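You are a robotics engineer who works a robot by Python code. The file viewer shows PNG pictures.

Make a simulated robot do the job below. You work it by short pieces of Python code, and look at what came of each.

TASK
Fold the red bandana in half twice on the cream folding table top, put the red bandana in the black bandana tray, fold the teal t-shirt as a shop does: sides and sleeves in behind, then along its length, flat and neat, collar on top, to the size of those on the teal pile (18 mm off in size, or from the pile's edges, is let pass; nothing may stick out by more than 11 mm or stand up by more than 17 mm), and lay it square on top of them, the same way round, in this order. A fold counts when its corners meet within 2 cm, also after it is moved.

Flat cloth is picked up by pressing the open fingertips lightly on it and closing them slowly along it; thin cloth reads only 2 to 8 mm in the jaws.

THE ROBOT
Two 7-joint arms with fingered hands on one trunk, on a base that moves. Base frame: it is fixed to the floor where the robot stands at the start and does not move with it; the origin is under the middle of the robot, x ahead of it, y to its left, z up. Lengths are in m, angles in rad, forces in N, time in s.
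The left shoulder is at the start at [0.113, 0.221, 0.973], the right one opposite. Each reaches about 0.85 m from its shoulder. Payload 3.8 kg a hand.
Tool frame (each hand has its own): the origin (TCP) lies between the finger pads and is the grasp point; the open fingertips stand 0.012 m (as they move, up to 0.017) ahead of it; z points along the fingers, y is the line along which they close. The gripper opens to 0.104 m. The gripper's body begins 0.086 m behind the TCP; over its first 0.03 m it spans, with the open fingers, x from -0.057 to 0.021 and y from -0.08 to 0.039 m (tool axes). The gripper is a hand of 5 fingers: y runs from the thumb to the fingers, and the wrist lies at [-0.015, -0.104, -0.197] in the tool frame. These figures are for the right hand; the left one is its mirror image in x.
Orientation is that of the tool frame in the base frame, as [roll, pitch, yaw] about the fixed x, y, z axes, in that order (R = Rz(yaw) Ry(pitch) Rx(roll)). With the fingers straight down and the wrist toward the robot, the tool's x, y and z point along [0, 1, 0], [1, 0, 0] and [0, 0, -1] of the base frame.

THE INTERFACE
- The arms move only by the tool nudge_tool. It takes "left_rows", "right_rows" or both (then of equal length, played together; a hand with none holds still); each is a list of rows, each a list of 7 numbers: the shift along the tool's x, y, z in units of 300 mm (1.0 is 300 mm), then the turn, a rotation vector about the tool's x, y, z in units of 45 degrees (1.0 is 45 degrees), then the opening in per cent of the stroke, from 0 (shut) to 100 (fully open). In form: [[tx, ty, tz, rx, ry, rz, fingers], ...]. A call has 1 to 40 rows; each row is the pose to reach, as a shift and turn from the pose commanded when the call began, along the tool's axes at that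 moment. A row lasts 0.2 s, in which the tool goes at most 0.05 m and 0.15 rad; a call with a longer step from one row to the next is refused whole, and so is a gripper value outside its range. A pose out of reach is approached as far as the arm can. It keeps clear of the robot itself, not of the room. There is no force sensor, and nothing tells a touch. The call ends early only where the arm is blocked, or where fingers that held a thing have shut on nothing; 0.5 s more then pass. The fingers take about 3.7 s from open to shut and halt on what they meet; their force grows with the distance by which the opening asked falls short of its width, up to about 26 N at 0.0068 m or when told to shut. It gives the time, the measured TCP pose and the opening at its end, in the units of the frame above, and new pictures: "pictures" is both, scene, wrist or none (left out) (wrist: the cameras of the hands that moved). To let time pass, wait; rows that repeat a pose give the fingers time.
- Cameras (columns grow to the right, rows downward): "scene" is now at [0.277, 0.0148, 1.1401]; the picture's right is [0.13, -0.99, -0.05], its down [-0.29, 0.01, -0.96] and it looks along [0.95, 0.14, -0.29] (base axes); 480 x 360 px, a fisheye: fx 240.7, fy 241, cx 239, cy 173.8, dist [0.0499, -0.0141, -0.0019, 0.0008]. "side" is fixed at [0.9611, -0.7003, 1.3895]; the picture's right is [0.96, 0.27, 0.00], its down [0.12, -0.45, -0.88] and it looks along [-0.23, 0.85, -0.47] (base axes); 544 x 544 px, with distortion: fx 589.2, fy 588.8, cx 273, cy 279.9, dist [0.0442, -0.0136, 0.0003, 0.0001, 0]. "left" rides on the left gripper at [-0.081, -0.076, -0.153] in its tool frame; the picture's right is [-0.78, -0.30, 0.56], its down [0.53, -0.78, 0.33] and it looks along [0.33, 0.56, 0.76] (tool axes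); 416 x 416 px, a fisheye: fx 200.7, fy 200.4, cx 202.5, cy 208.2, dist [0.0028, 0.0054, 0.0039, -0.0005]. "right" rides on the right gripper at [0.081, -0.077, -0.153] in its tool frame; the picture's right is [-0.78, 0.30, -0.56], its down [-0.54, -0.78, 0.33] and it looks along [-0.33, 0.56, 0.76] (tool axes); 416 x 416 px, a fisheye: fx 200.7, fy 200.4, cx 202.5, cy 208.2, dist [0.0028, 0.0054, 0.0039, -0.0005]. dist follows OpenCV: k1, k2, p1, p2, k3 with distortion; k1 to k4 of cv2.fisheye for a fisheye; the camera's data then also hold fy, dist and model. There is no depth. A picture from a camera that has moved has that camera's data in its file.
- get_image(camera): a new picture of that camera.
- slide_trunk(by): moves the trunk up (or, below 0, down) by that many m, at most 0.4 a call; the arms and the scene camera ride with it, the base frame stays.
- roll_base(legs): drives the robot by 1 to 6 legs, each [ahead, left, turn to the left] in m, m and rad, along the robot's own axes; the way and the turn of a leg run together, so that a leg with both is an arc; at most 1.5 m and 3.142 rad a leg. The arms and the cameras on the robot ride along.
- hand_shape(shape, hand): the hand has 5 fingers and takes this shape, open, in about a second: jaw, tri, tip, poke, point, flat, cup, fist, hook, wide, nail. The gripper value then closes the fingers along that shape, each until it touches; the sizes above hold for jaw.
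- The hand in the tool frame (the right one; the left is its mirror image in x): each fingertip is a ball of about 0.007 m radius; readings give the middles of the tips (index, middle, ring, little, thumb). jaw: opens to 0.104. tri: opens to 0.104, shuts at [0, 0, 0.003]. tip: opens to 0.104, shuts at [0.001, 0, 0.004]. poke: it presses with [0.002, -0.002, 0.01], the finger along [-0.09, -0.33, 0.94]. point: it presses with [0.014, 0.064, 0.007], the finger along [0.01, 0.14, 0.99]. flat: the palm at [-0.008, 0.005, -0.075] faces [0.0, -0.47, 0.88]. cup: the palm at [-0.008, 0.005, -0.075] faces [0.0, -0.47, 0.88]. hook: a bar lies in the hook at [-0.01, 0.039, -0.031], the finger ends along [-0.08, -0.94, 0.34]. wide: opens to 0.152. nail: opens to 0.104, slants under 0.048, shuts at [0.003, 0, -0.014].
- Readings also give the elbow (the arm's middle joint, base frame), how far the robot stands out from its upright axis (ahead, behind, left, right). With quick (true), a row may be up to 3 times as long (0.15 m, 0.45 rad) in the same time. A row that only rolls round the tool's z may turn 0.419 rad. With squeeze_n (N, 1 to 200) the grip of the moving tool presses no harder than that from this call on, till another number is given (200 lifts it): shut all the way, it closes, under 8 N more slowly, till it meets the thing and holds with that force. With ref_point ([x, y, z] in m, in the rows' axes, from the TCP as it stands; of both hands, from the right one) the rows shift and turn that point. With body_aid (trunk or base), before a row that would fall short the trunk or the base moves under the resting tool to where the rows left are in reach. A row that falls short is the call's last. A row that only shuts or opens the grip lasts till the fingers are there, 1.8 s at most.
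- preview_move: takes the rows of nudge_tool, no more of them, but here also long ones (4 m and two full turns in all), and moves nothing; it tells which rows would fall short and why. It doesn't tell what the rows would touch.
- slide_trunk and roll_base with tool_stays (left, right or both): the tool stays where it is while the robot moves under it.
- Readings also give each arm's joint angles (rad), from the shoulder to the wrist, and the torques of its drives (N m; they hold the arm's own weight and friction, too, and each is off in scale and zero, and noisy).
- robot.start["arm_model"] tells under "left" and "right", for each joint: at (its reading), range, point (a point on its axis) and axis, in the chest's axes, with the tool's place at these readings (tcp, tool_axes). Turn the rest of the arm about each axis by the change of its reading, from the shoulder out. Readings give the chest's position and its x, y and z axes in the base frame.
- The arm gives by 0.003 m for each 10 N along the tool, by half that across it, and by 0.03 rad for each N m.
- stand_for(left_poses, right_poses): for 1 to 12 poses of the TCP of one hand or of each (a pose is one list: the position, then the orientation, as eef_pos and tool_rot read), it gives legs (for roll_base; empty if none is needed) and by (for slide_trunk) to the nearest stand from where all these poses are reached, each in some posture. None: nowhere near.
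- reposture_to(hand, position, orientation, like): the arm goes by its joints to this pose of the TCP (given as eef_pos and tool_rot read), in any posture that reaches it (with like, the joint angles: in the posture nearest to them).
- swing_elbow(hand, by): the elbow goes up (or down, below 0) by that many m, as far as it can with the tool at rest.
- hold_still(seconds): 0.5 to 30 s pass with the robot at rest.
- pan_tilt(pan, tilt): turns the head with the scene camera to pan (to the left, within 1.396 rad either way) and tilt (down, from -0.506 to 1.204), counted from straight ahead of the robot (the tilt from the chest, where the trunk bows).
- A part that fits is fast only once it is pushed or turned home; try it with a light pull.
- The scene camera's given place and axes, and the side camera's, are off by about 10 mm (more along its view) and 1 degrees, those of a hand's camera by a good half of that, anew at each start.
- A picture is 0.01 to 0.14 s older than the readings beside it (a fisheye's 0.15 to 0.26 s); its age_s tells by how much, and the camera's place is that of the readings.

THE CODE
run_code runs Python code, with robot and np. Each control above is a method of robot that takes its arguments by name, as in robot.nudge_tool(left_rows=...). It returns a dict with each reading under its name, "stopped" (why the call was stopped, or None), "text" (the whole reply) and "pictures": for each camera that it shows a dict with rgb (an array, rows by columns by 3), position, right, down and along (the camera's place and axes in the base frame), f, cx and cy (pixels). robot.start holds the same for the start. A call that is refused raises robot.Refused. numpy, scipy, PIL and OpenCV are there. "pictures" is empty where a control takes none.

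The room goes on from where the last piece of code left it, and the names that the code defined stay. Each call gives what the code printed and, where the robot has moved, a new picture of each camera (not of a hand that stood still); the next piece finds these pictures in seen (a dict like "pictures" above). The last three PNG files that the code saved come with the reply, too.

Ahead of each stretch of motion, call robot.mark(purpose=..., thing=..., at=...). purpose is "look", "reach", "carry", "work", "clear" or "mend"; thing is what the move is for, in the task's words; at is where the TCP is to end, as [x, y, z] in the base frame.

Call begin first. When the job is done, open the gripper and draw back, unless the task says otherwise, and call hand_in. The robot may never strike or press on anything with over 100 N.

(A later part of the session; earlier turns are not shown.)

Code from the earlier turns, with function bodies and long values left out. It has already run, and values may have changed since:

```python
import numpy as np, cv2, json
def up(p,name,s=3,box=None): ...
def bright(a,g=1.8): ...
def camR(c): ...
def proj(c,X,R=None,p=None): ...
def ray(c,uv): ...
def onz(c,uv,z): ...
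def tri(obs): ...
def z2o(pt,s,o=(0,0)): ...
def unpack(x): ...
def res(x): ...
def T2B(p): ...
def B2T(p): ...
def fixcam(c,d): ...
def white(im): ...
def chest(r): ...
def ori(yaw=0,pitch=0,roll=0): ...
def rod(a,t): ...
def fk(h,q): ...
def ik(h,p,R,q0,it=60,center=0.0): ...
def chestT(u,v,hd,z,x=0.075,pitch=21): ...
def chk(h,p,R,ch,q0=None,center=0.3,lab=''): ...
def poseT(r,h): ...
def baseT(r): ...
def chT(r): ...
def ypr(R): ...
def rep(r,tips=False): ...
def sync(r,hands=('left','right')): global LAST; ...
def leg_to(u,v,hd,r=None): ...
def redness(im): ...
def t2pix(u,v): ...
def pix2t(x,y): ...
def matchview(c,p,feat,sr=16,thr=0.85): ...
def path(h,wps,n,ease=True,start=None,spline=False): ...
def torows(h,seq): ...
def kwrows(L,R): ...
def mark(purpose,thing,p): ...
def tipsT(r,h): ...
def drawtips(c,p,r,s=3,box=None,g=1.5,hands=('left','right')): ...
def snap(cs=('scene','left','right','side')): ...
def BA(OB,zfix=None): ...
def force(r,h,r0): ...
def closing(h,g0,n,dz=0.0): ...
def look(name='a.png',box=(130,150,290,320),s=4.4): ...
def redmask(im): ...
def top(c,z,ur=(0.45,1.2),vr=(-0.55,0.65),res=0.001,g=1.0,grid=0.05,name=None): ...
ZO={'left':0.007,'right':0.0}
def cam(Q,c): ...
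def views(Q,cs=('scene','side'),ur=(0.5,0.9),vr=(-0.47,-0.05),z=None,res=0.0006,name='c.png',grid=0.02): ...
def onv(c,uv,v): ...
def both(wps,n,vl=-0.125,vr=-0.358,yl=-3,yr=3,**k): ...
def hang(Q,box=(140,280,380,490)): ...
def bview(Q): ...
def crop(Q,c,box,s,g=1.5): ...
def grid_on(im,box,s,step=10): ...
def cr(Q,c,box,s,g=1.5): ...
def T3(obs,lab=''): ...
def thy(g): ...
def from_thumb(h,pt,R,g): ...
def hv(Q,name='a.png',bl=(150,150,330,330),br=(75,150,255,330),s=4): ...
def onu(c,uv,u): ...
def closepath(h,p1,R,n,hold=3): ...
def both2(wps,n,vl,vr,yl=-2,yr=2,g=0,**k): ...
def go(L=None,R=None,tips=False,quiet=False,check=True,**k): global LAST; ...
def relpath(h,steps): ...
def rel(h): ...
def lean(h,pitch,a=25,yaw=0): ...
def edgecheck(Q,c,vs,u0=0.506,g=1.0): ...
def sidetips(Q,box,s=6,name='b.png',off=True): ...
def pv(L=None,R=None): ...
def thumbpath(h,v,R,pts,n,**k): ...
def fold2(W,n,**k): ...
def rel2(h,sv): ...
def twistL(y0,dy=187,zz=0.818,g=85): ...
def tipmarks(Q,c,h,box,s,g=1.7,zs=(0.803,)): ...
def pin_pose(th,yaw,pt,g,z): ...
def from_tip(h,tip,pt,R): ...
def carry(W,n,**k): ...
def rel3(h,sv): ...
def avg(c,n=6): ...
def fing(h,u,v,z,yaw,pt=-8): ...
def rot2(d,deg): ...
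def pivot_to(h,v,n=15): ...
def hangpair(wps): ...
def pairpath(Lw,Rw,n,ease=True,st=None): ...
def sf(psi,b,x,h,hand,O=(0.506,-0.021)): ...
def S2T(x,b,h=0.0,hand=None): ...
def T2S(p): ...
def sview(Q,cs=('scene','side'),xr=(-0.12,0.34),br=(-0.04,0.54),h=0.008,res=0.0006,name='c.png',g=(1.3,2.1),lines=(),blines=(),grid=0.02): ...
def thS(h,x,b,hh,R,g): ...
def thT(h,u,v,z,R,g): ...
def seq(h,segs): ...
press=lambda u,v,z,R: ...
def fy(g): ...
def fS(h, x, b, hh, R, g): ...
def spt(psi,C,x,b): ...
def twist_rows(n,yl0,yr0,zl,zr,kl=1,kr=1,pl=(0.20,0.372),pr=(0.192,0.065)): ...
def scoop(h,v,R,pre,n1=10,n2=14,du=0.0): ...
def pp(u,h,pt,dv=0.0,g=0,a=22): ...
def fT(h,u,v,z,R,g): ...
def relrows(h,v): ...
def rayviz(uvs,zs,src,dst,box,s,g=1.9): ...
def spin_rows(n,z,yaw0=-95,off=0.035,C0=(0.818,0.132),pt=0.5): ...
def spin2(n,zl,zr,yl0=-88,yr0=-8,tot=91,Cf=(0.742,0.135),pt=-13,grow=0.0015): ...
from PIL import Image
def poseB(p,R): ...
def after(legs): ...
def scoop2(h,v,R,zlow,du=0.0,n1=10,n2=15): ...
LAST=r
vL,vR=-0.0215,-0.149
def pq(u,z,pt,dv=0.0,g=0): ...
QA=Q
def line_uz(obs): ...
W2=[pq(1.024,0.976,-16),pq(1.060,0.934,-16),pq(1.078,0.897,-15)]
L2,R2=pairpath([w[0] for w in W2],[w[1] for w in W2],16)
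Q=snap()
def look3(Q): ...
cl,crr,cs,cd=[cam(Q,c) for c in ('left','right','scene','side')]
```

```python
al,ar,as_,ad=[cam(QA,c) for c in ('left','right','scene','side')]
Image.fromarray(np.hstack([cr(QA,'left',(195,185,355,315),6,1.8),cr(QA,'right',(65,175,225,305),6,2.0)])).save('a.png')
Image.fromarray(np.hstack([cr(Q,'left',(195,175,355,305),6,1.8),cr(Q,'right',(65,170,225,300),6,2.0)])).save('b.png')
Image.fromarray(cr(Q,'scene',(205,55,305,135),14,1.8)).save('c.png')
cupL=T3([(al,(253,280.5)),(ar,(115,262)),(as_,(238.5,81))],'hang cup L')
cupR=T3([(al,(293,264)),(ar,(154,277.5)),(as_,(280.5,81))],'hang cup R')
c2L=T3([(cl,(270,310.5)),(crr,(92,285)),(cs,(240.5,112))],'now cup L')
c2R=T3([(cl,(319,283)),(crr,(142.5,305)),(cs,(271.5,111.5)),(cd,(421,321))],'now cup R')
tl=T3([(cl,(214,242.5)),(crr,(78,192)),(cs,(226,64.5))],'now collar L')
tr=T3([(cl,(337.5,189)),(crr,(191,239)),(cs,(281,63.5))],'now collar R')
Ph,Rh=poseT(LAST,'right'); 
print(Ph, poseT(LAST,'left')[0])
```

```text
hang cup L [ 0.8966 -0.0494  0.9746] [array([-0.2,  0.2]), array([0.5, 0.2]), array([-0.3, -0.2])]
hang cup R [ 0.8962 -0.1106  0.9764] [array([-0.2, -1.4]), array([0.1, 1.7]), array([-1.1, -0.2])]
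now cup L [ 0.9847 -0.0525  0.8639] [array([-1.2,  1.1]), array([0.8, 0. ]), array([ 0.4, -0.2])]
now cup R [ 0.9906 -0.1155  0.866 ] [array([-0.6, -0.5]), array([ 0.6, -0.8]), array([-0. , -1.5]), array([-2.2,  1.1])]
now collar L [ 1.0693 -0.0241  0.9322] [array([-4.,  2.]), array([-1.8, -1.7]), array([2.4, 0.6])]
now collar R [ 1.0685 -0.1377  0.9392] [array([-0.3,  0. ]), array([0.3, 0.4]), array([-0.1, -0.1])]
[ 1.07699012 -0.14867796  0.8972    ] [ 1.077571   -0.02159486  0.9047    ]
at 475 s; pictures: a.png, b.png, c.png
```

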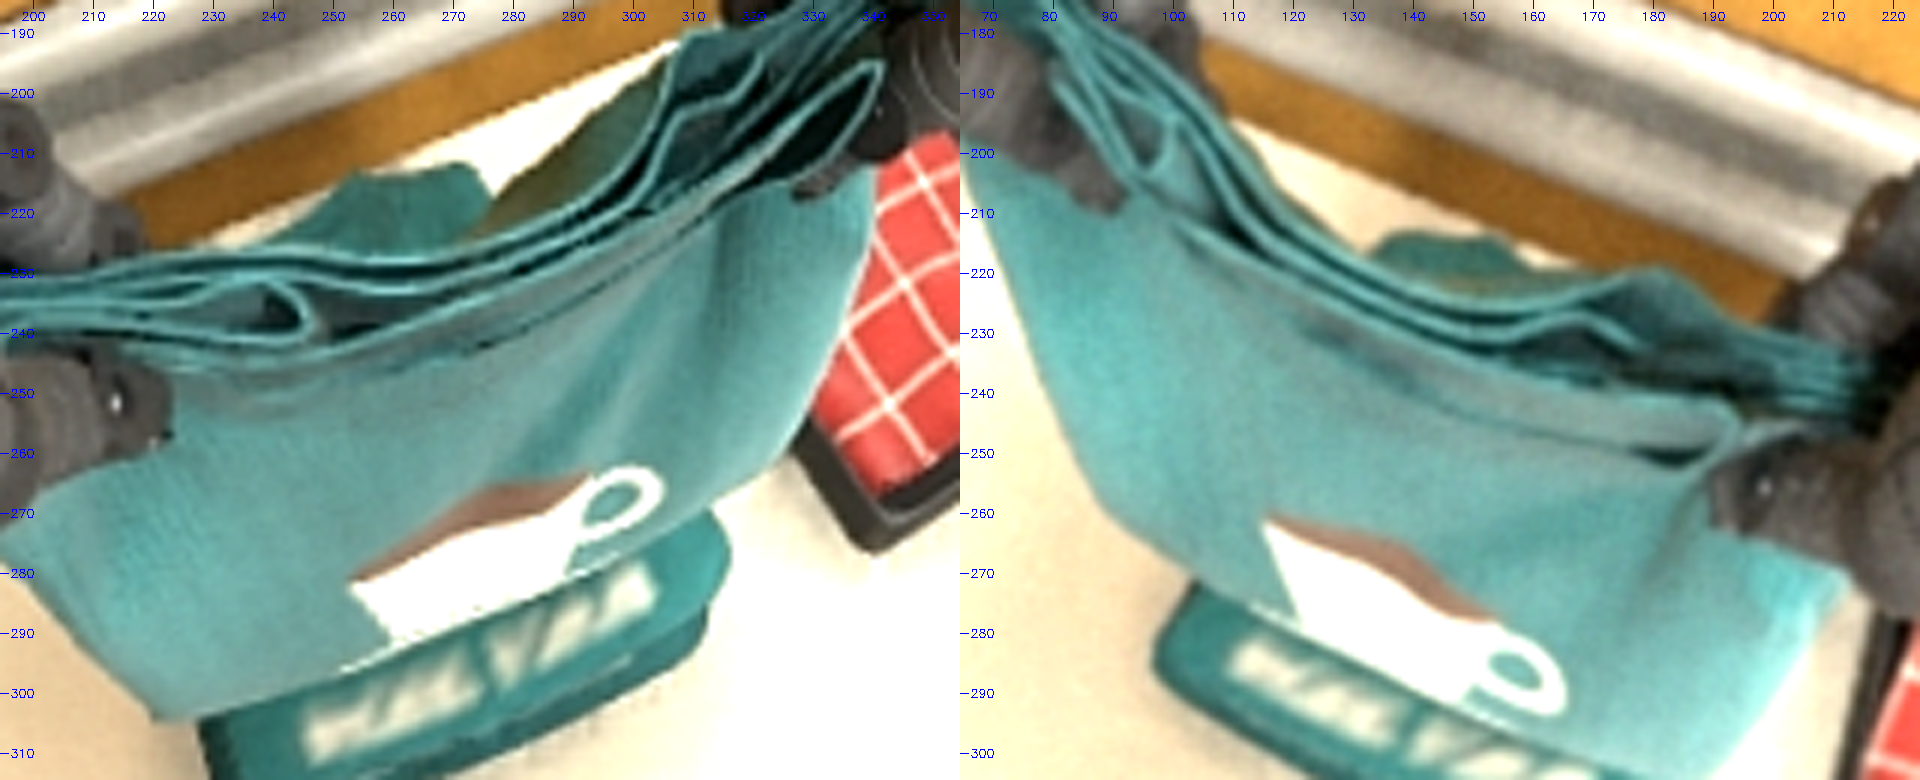

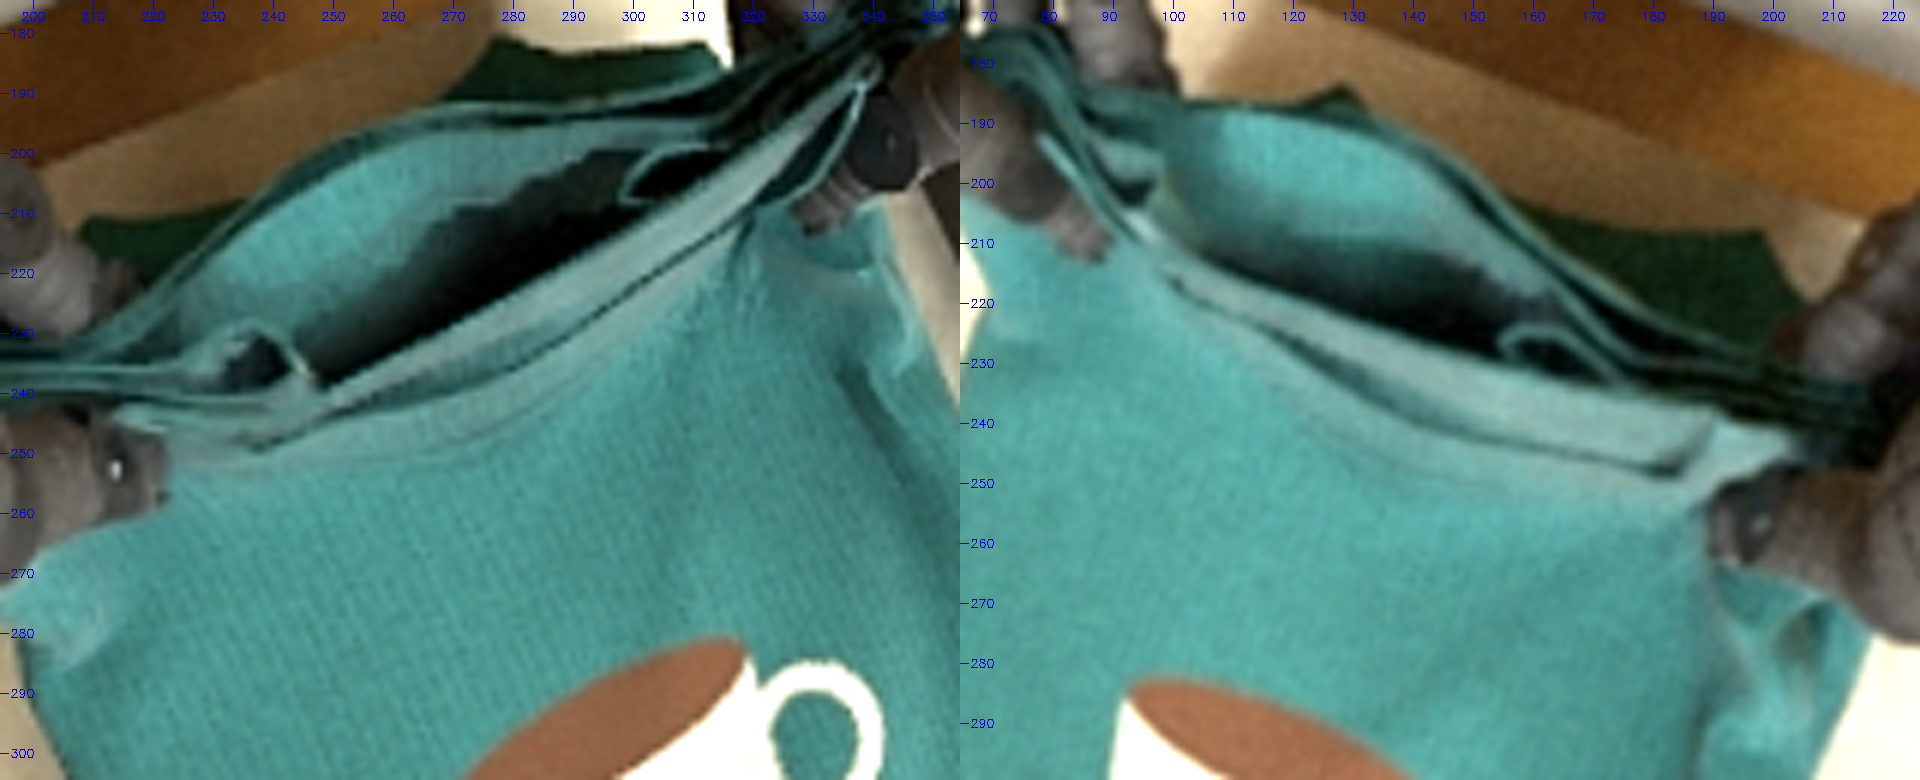

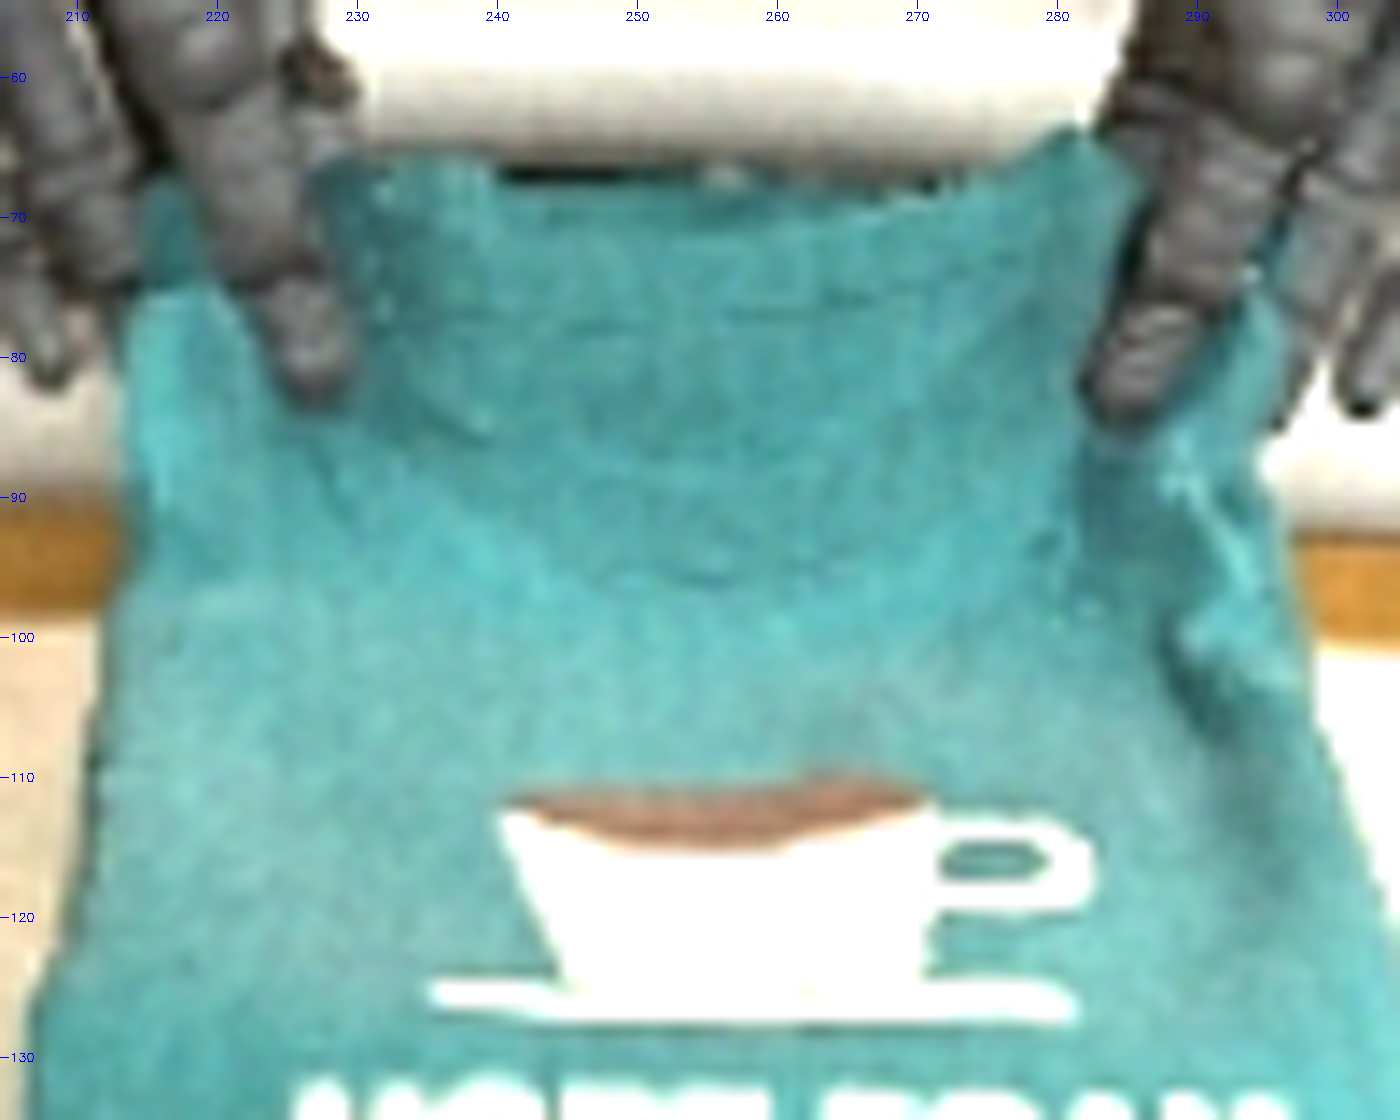

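```python
mark('mend','teal t-shirt',(1.066,-0.085,0.897))
Wu=[pq(1.052,0.934,-16),pq(1.014,0.974,-15),pq(0.965,1.005,-11),pq(0.920,1.028,-5),pq(0.888,1.045,-1)]
La,Ra=pairpath([w[0] for w in Wu],[w[1] for w in Wu],17)
Wd=[pq(0.892,1.036,-2),pq(0.924,1.023,-6),pq(0.964,1.003,-12),pq(1.012,0.974,-16),pq(1.048,0.933,-17),pq(1.066,0.897,-17)]
Lb,Rb=pairpath([w[0] for w in Wd],[w[1] for w in Wd],23,st=(La[-1],Ra[-1]))
r=go(La+Lb,Ra+Rb,tips=True)
Q=snap(); look3(Q)
```

```text
t 484.0 stopped None base [ 0.337 -0.069  0.189] chest [ 0.396 -0.069  1.024]
  left [ 1.0656 -0.0216  0.9048] [ -0.  -16.9 -22.3] dev [-0.4 -0.1  0.8] gap 0.0 elb [0.72 0.18 1.  ] q [ 1.78  0.16 -0.85  0.76  1.08 -1.47  0.63]
    tips [[-0.0099, 0.0014, 0.0034], [0.01, 0.007, 0.0053], [0.0271, -0.0006, -0.001], [0.043, 0.0023, -0.0121], [0.0, -0.0107, 0.0049]] tq [14.55, 0.38, 3.9, 3.59, 0.07, 0.48, 0.0]
  right [ 1.0653 -0.1491  0.8967] [  0.1 -17.1  22. ] dev [-0.7 -0.1 -0.3] gap 0.0 elb [ 0.72 -0.35  1.01] q [ 1.85  0.32 -1.13  0.83  1.36 -1.38  0.65]
    tips [[0.0045, 0.0034, 0.0037], [-0.0105, 0.0052, 0.0047], [-0.0268, -0.0016, -0.0015], [-0.0432, 0.0022, -0.0122], [-0.0019, -0.0146, 0.0034]] tq [21.92, 0.29, 6.46, 2.05, 0.16, 0.83, -0.1]
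at 484 s; pictures: scene, right, left, side, a.png, b.png, c.png
```

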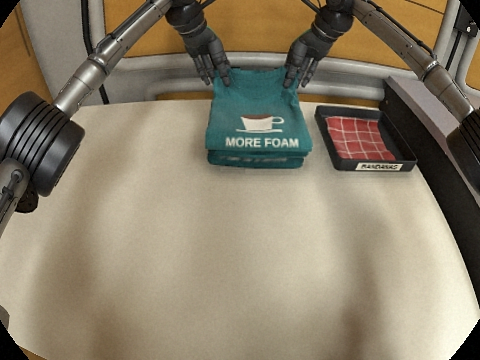

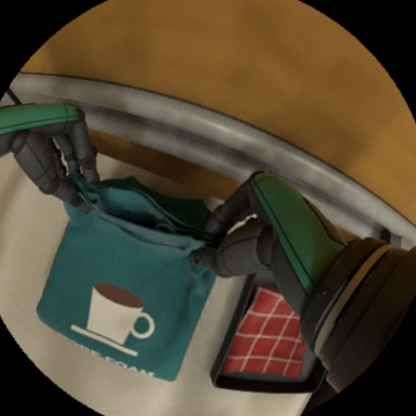

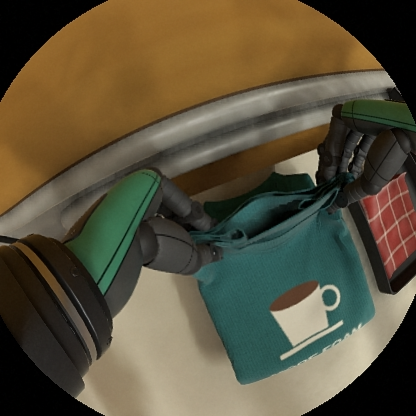

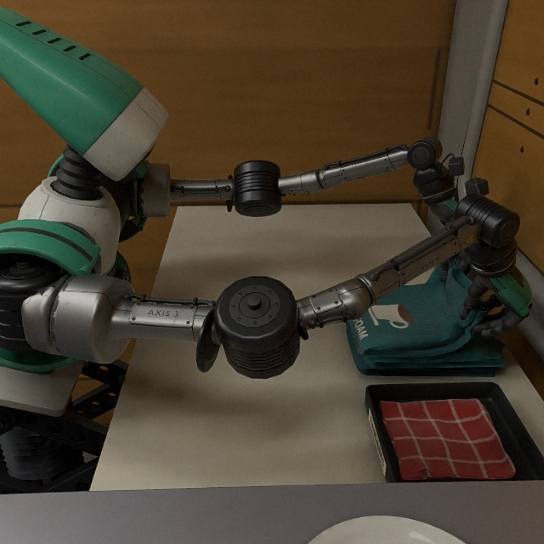

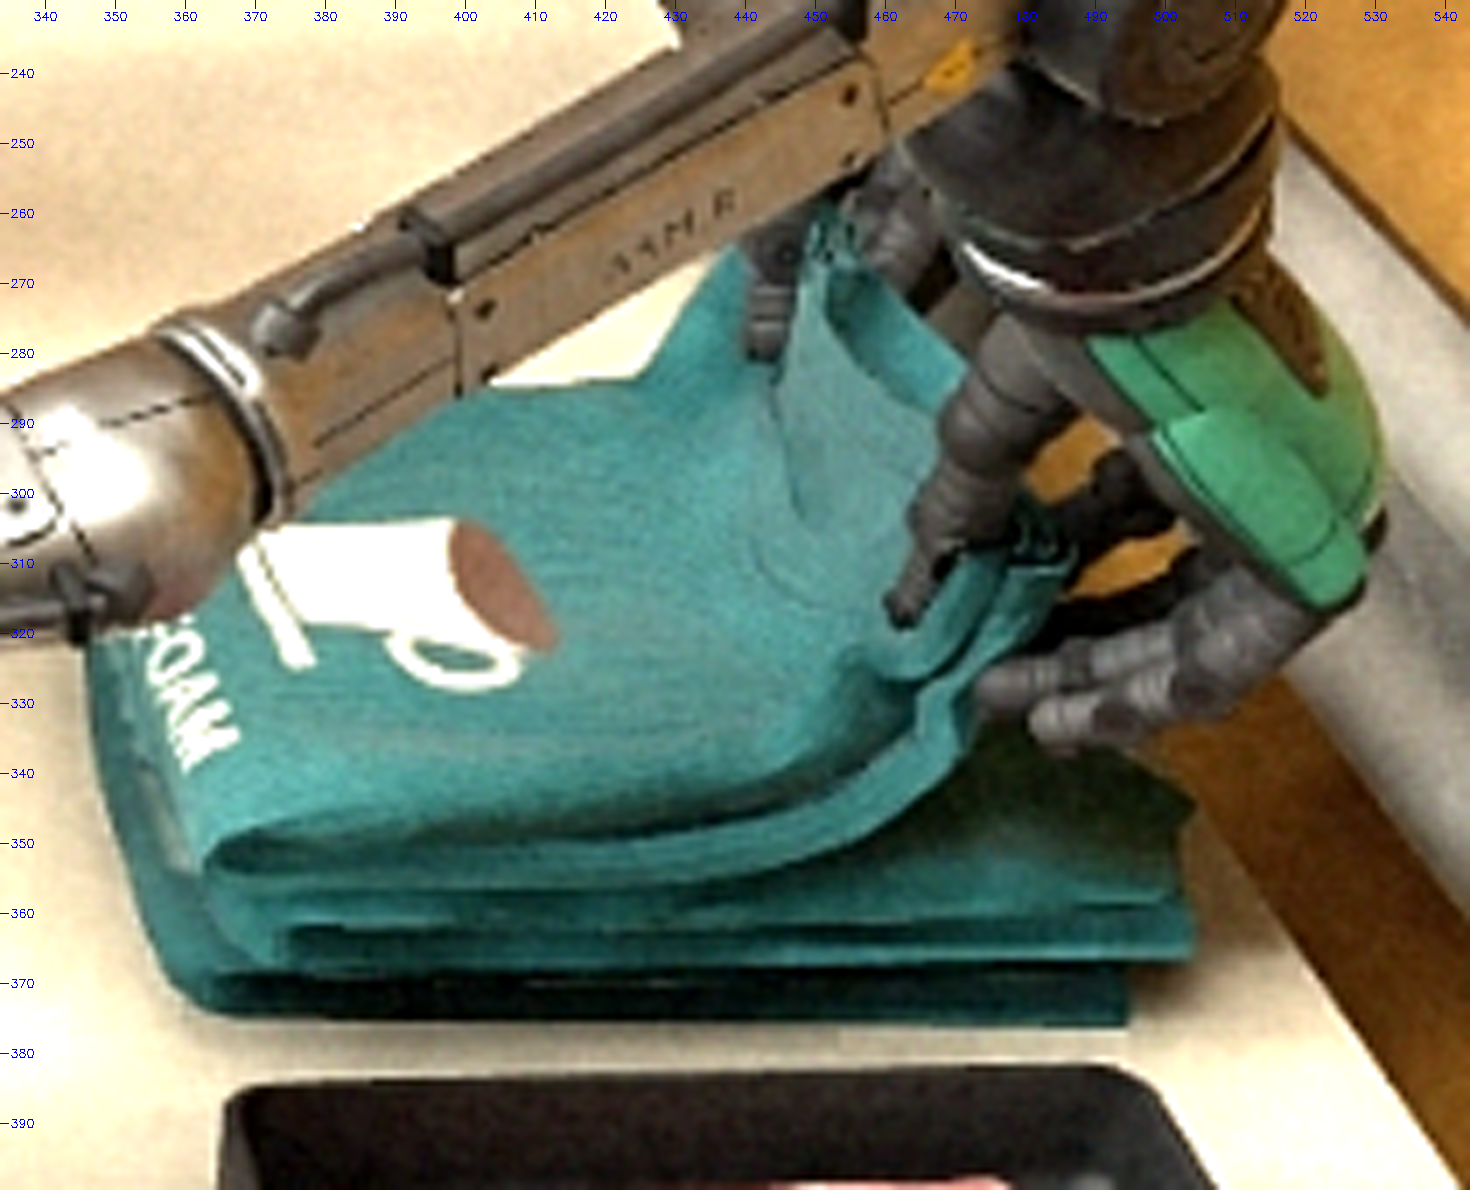

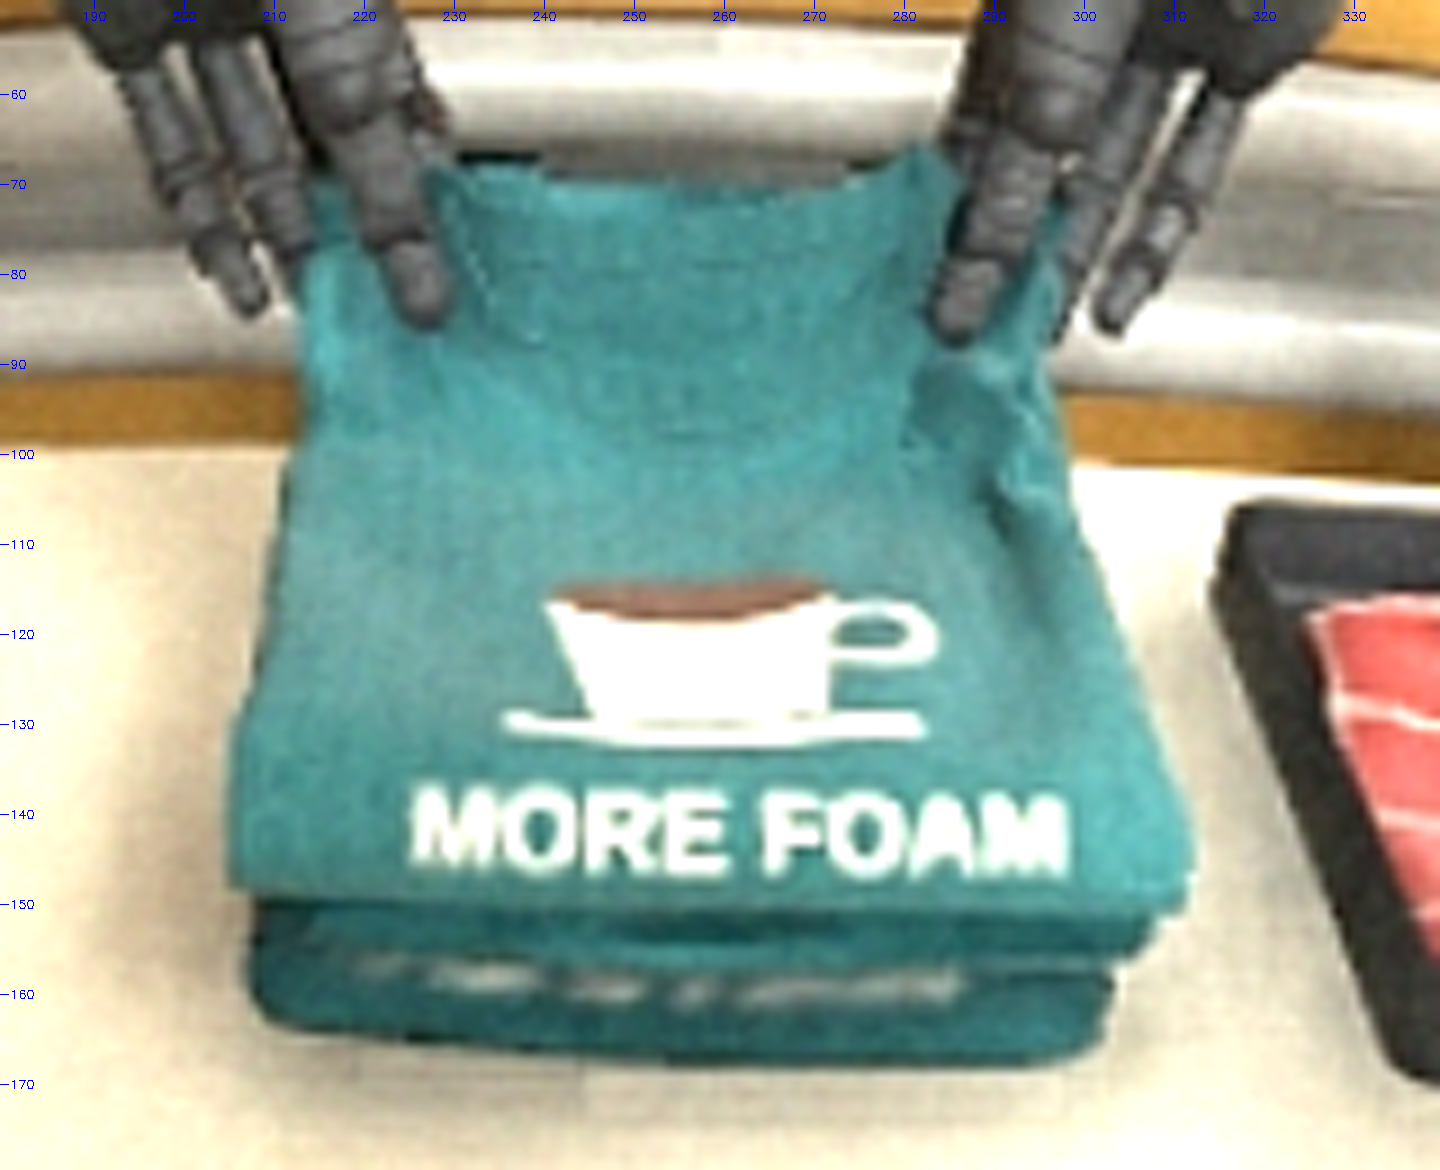

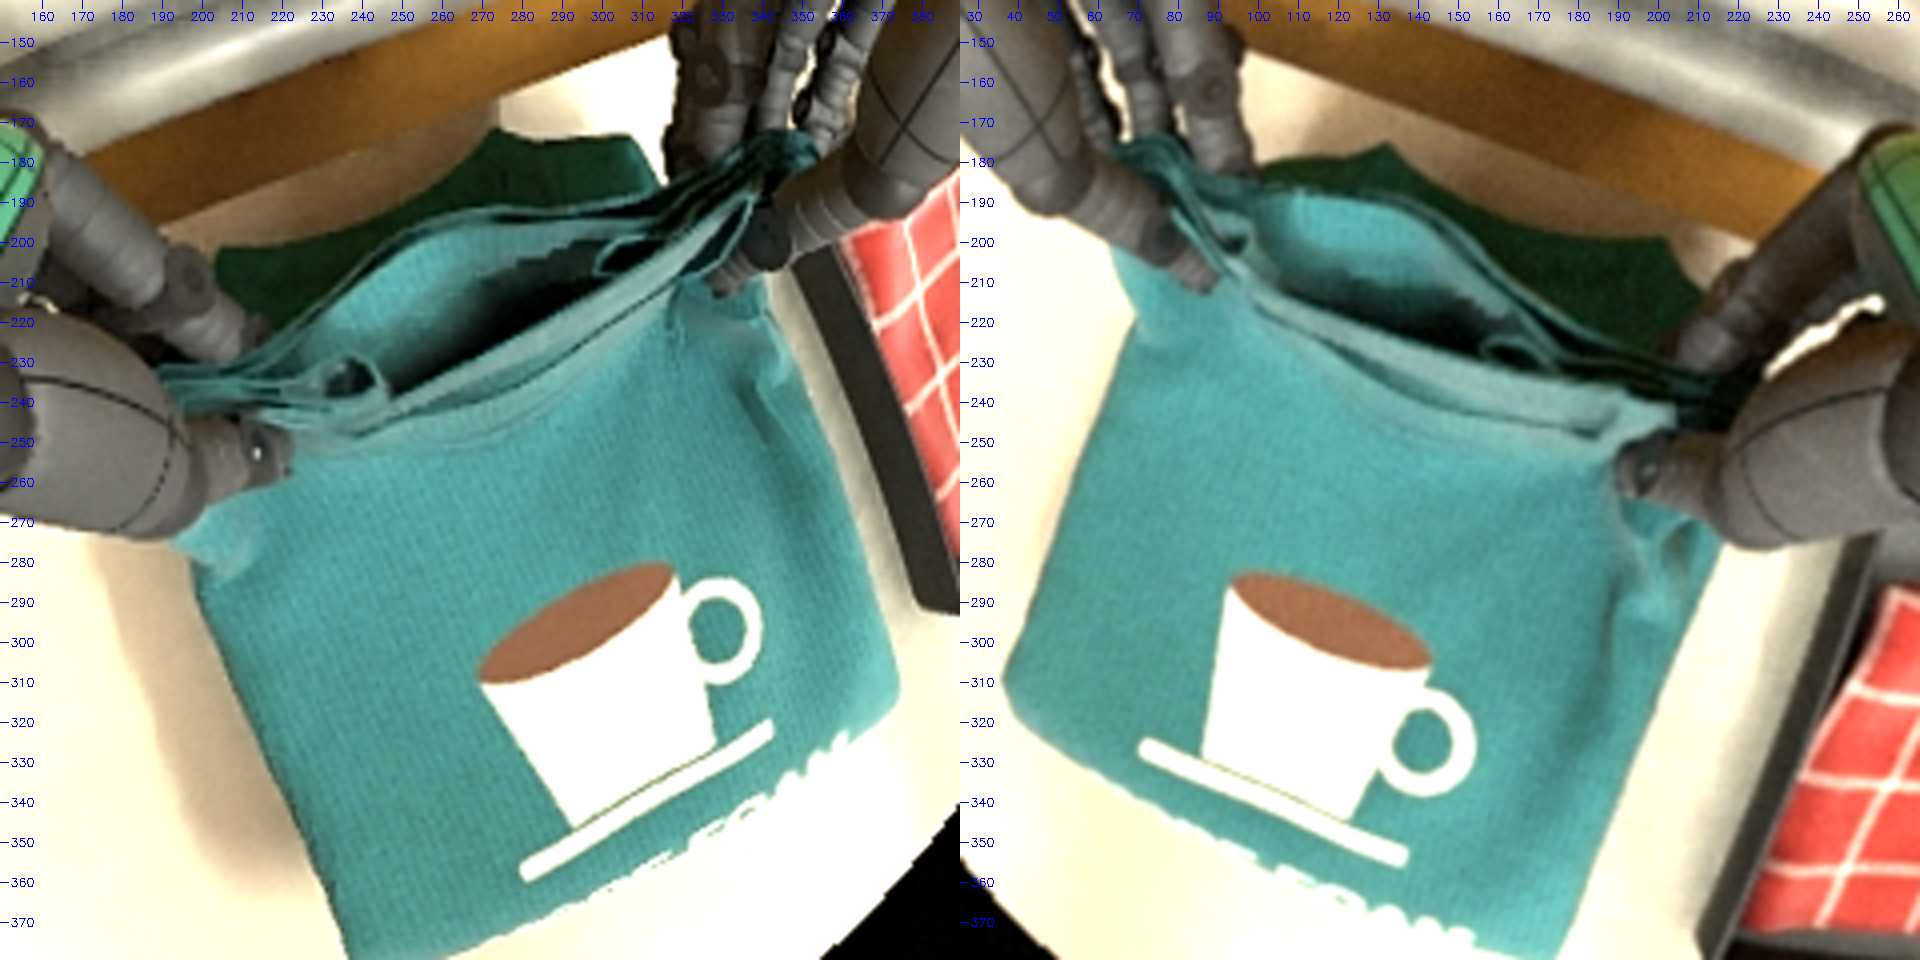

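```python
cl,crr,cs,cd=[cam(Q,c) for c in ('left','right','scene','side')]
T3([(cs,(311.5,150)),(cd,(362.5,353))],'my R spine')
Image.fromarray(np.hstack([cr(Q,'left',(180,80,330,230),6,1.8),cr(Q,'right',(90,70,240,220),6,2.0)])).save('a.png')
def relrows2(h):
    v=vL if h=='left' else vR; dz=ZO[h]
    return seq(h,[([((1.077,v,0.882+dz),lean(h,-15,22),0)],3,False),([((1.093,v,0.886+dz),lean(h,-9,22),42)],8,False),([((1.093,v,0.893+dz),lean(h,-6,22),72)],7,False)])
Lr,Rr=relrows2('left'),relrows2('right')
print(robot.preview_move(**kwrows(Lr,Rr))['text'][:500])
```

```text
my R spine [ 0.8862 -0.1814  0.8509] [array([-0.2, -0.5]), array([-0.4,  0.5])]
every row is in reach
left fingertips at the last pose, as now bent (base frame): [[1.056, 0.289, 0.901], [1.054, 0.308, 0.891], [1.042, 0.322, 0.892], [1.039, 0.342, 0.896], [1.04, 0.295, 0.898]]
right fingertips at the last pose, as now bent (base frame): [[1.089, 0.183, 0.891], [1.094, 0.171, 0.885], [1.093, 0.152, 0.885], [1.102, 0.135, 0.889], [1.074, 0.172, 0.891]]
at 484 s; pictures: scene, side, a.png
```

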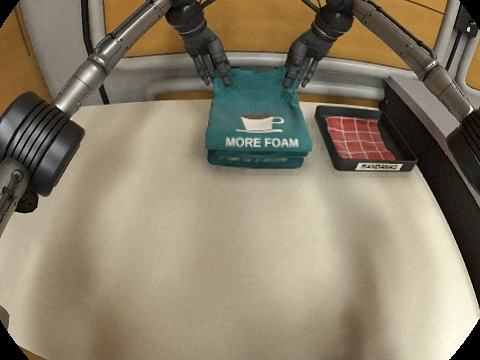

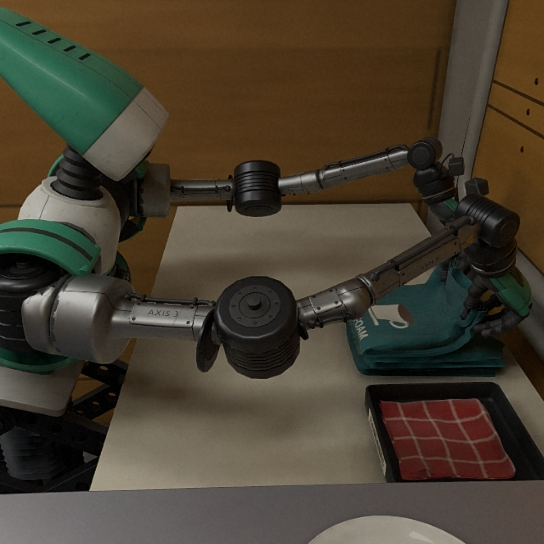

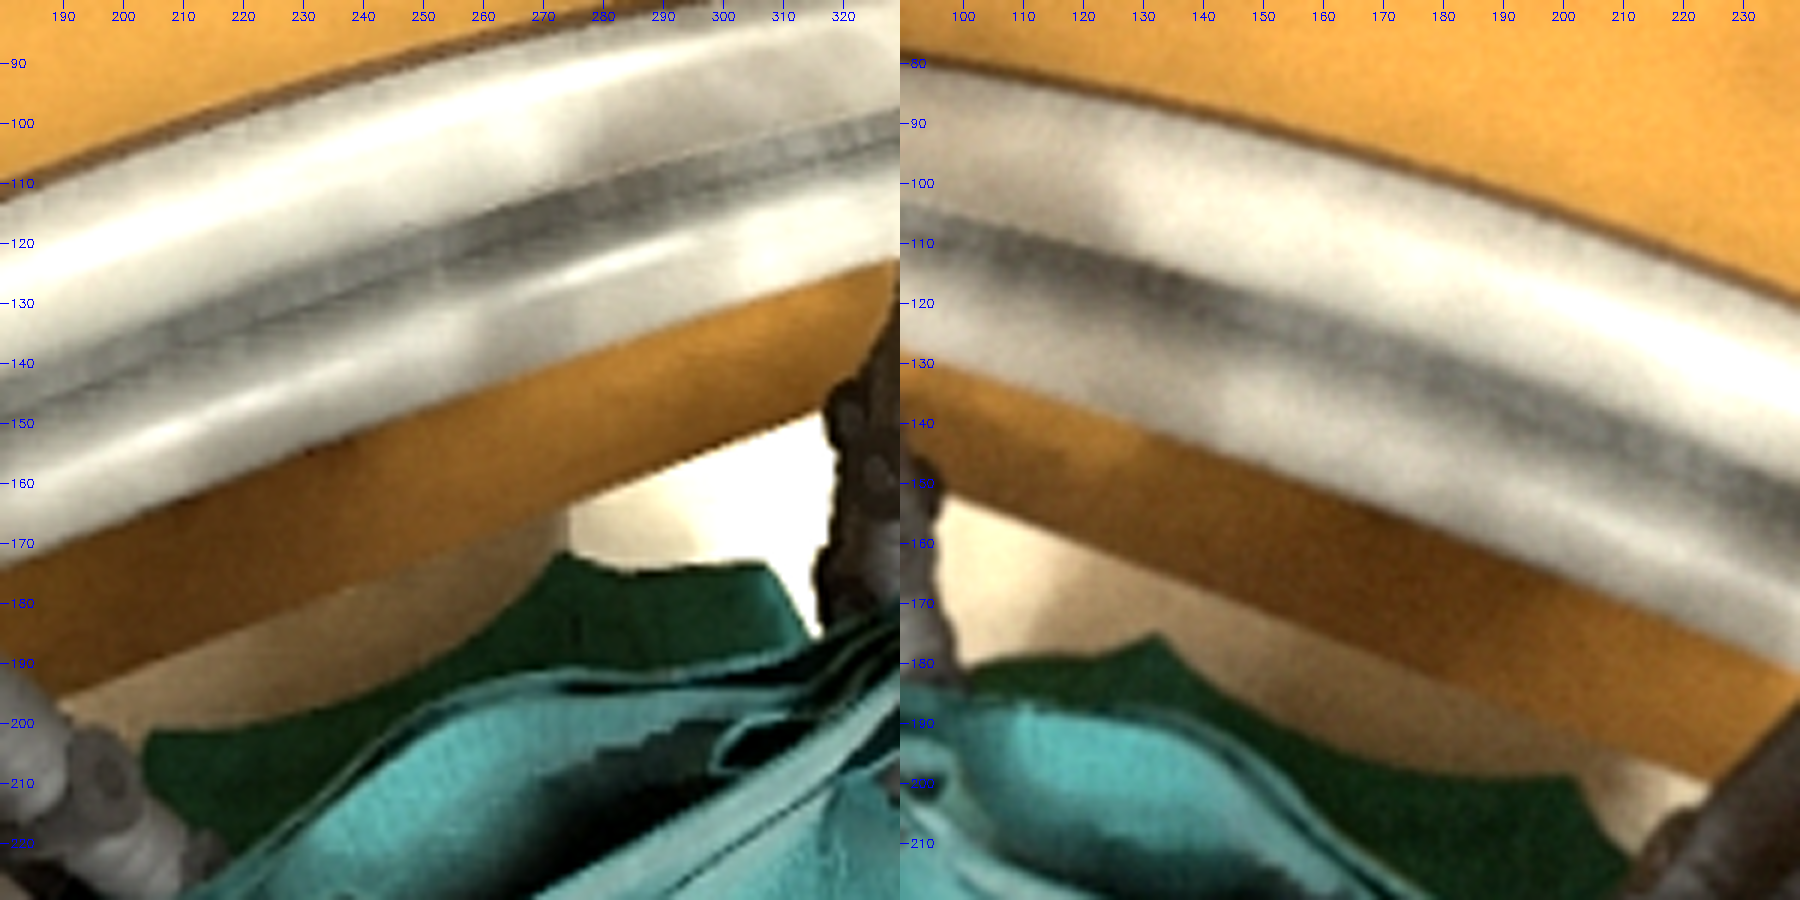

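```python
print('upper tube centre',line_uz([(cl,(250,102.5)),(crr,(170,110)),(as_,(190,59)),(ad,(520,269))]))
print('lower tube centre',line_uz([(cl,(250,136)),(crr,(170,142)),(as_,(190,84)),(ad,(520,316))]))
for c,uv in ((cl,(250,115)),(crr,(170,123))):
    d=B2T(ray(c,uv)); p=B2T(c['position']); print((p+d*(0.90-p[2])/d[2]).round(3))
T3([(cl,(273.5,171.3)),(crr,(201,199)),(cd,(504.5,345))],'pile R collar'); T3([(cl,(204,201.5)),(crr,(132,175)),(ad,(480,312))],'pile L collar')
```

```text
upper tube centre [1.197 0.904]
lower tube centre [1.198 0.827]
[ 1.181 -0.118  0.9  ]
[ 1.181 -0.065  0.9  ]
pile R collar [ 1.1294 -0.1349  0.8313] [array([-0.9, -0.5]), array([ 1.5, -0.4]), array([-1.6, -0.1])]
pile L collar [ 1.1251 -0.0301  0.8325] [array([-0.5, -0.6]), array([ 1. , -0.4]), array([-1.3, -0.1])]
at 484 s; pictures: none, as the robot has not moved
```

```python
mark('clear','teal t-shirt',(1.093,-0.085,0.893))
r=go(Lr,Rr,tips=True)
Q=snap(); look3(Q)
```

```text
t 488.2 stopped None base [ 0.337 -0.069  0.189] chest [ 0.396 -0.069  1.023]
  left [ 1.0925 -0.0208  0.9007] [  0.1  -6.1 -21.8] dev [-0.5  0.7  0.7] gap 0.0744 elb [0.72 0.19 0.98] q [ 1.73  0.22 -0.89  0.88  1.02 -1.3   0.65]
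    tips [[-0.0059, 0.0441, 0.004], [0.0113, 0.0442, 0.004], [0.0284, 0.0436, 0.0008], [0.042, 0.0443, -0.0129], [0.0006, -0.0452, 0.0031]] tq [14.7, -0.69, 4.57, 3.19, 0.06, 0.71, -0.05]
  right [ 1.0922 -0.149   0.8935] [ 0.1 -6.1 22. ] dev [-0.8 -0.   0.5] gap 0.0771 elb [ 0.72 -0.37  1.  ] q [ 1.8   0.37 -1.13  0.95  1.26 -1.21  0.66]
    tips [[0.0063, 0.0449, 0.0041], [-0.0113, 0.0436, 0.0036], [-0.0282, 0.045, 0.0002], [-0.0428, 0.0465, -0.0143], [0.0003, -0.0449, 0.0031]] tq [21.1, 0.84, 6.8, 2.21, 0.09, 1.24, -0.17]
at 488 s; pictures: scene, right, left, side, a.png, b.png, c.png
```

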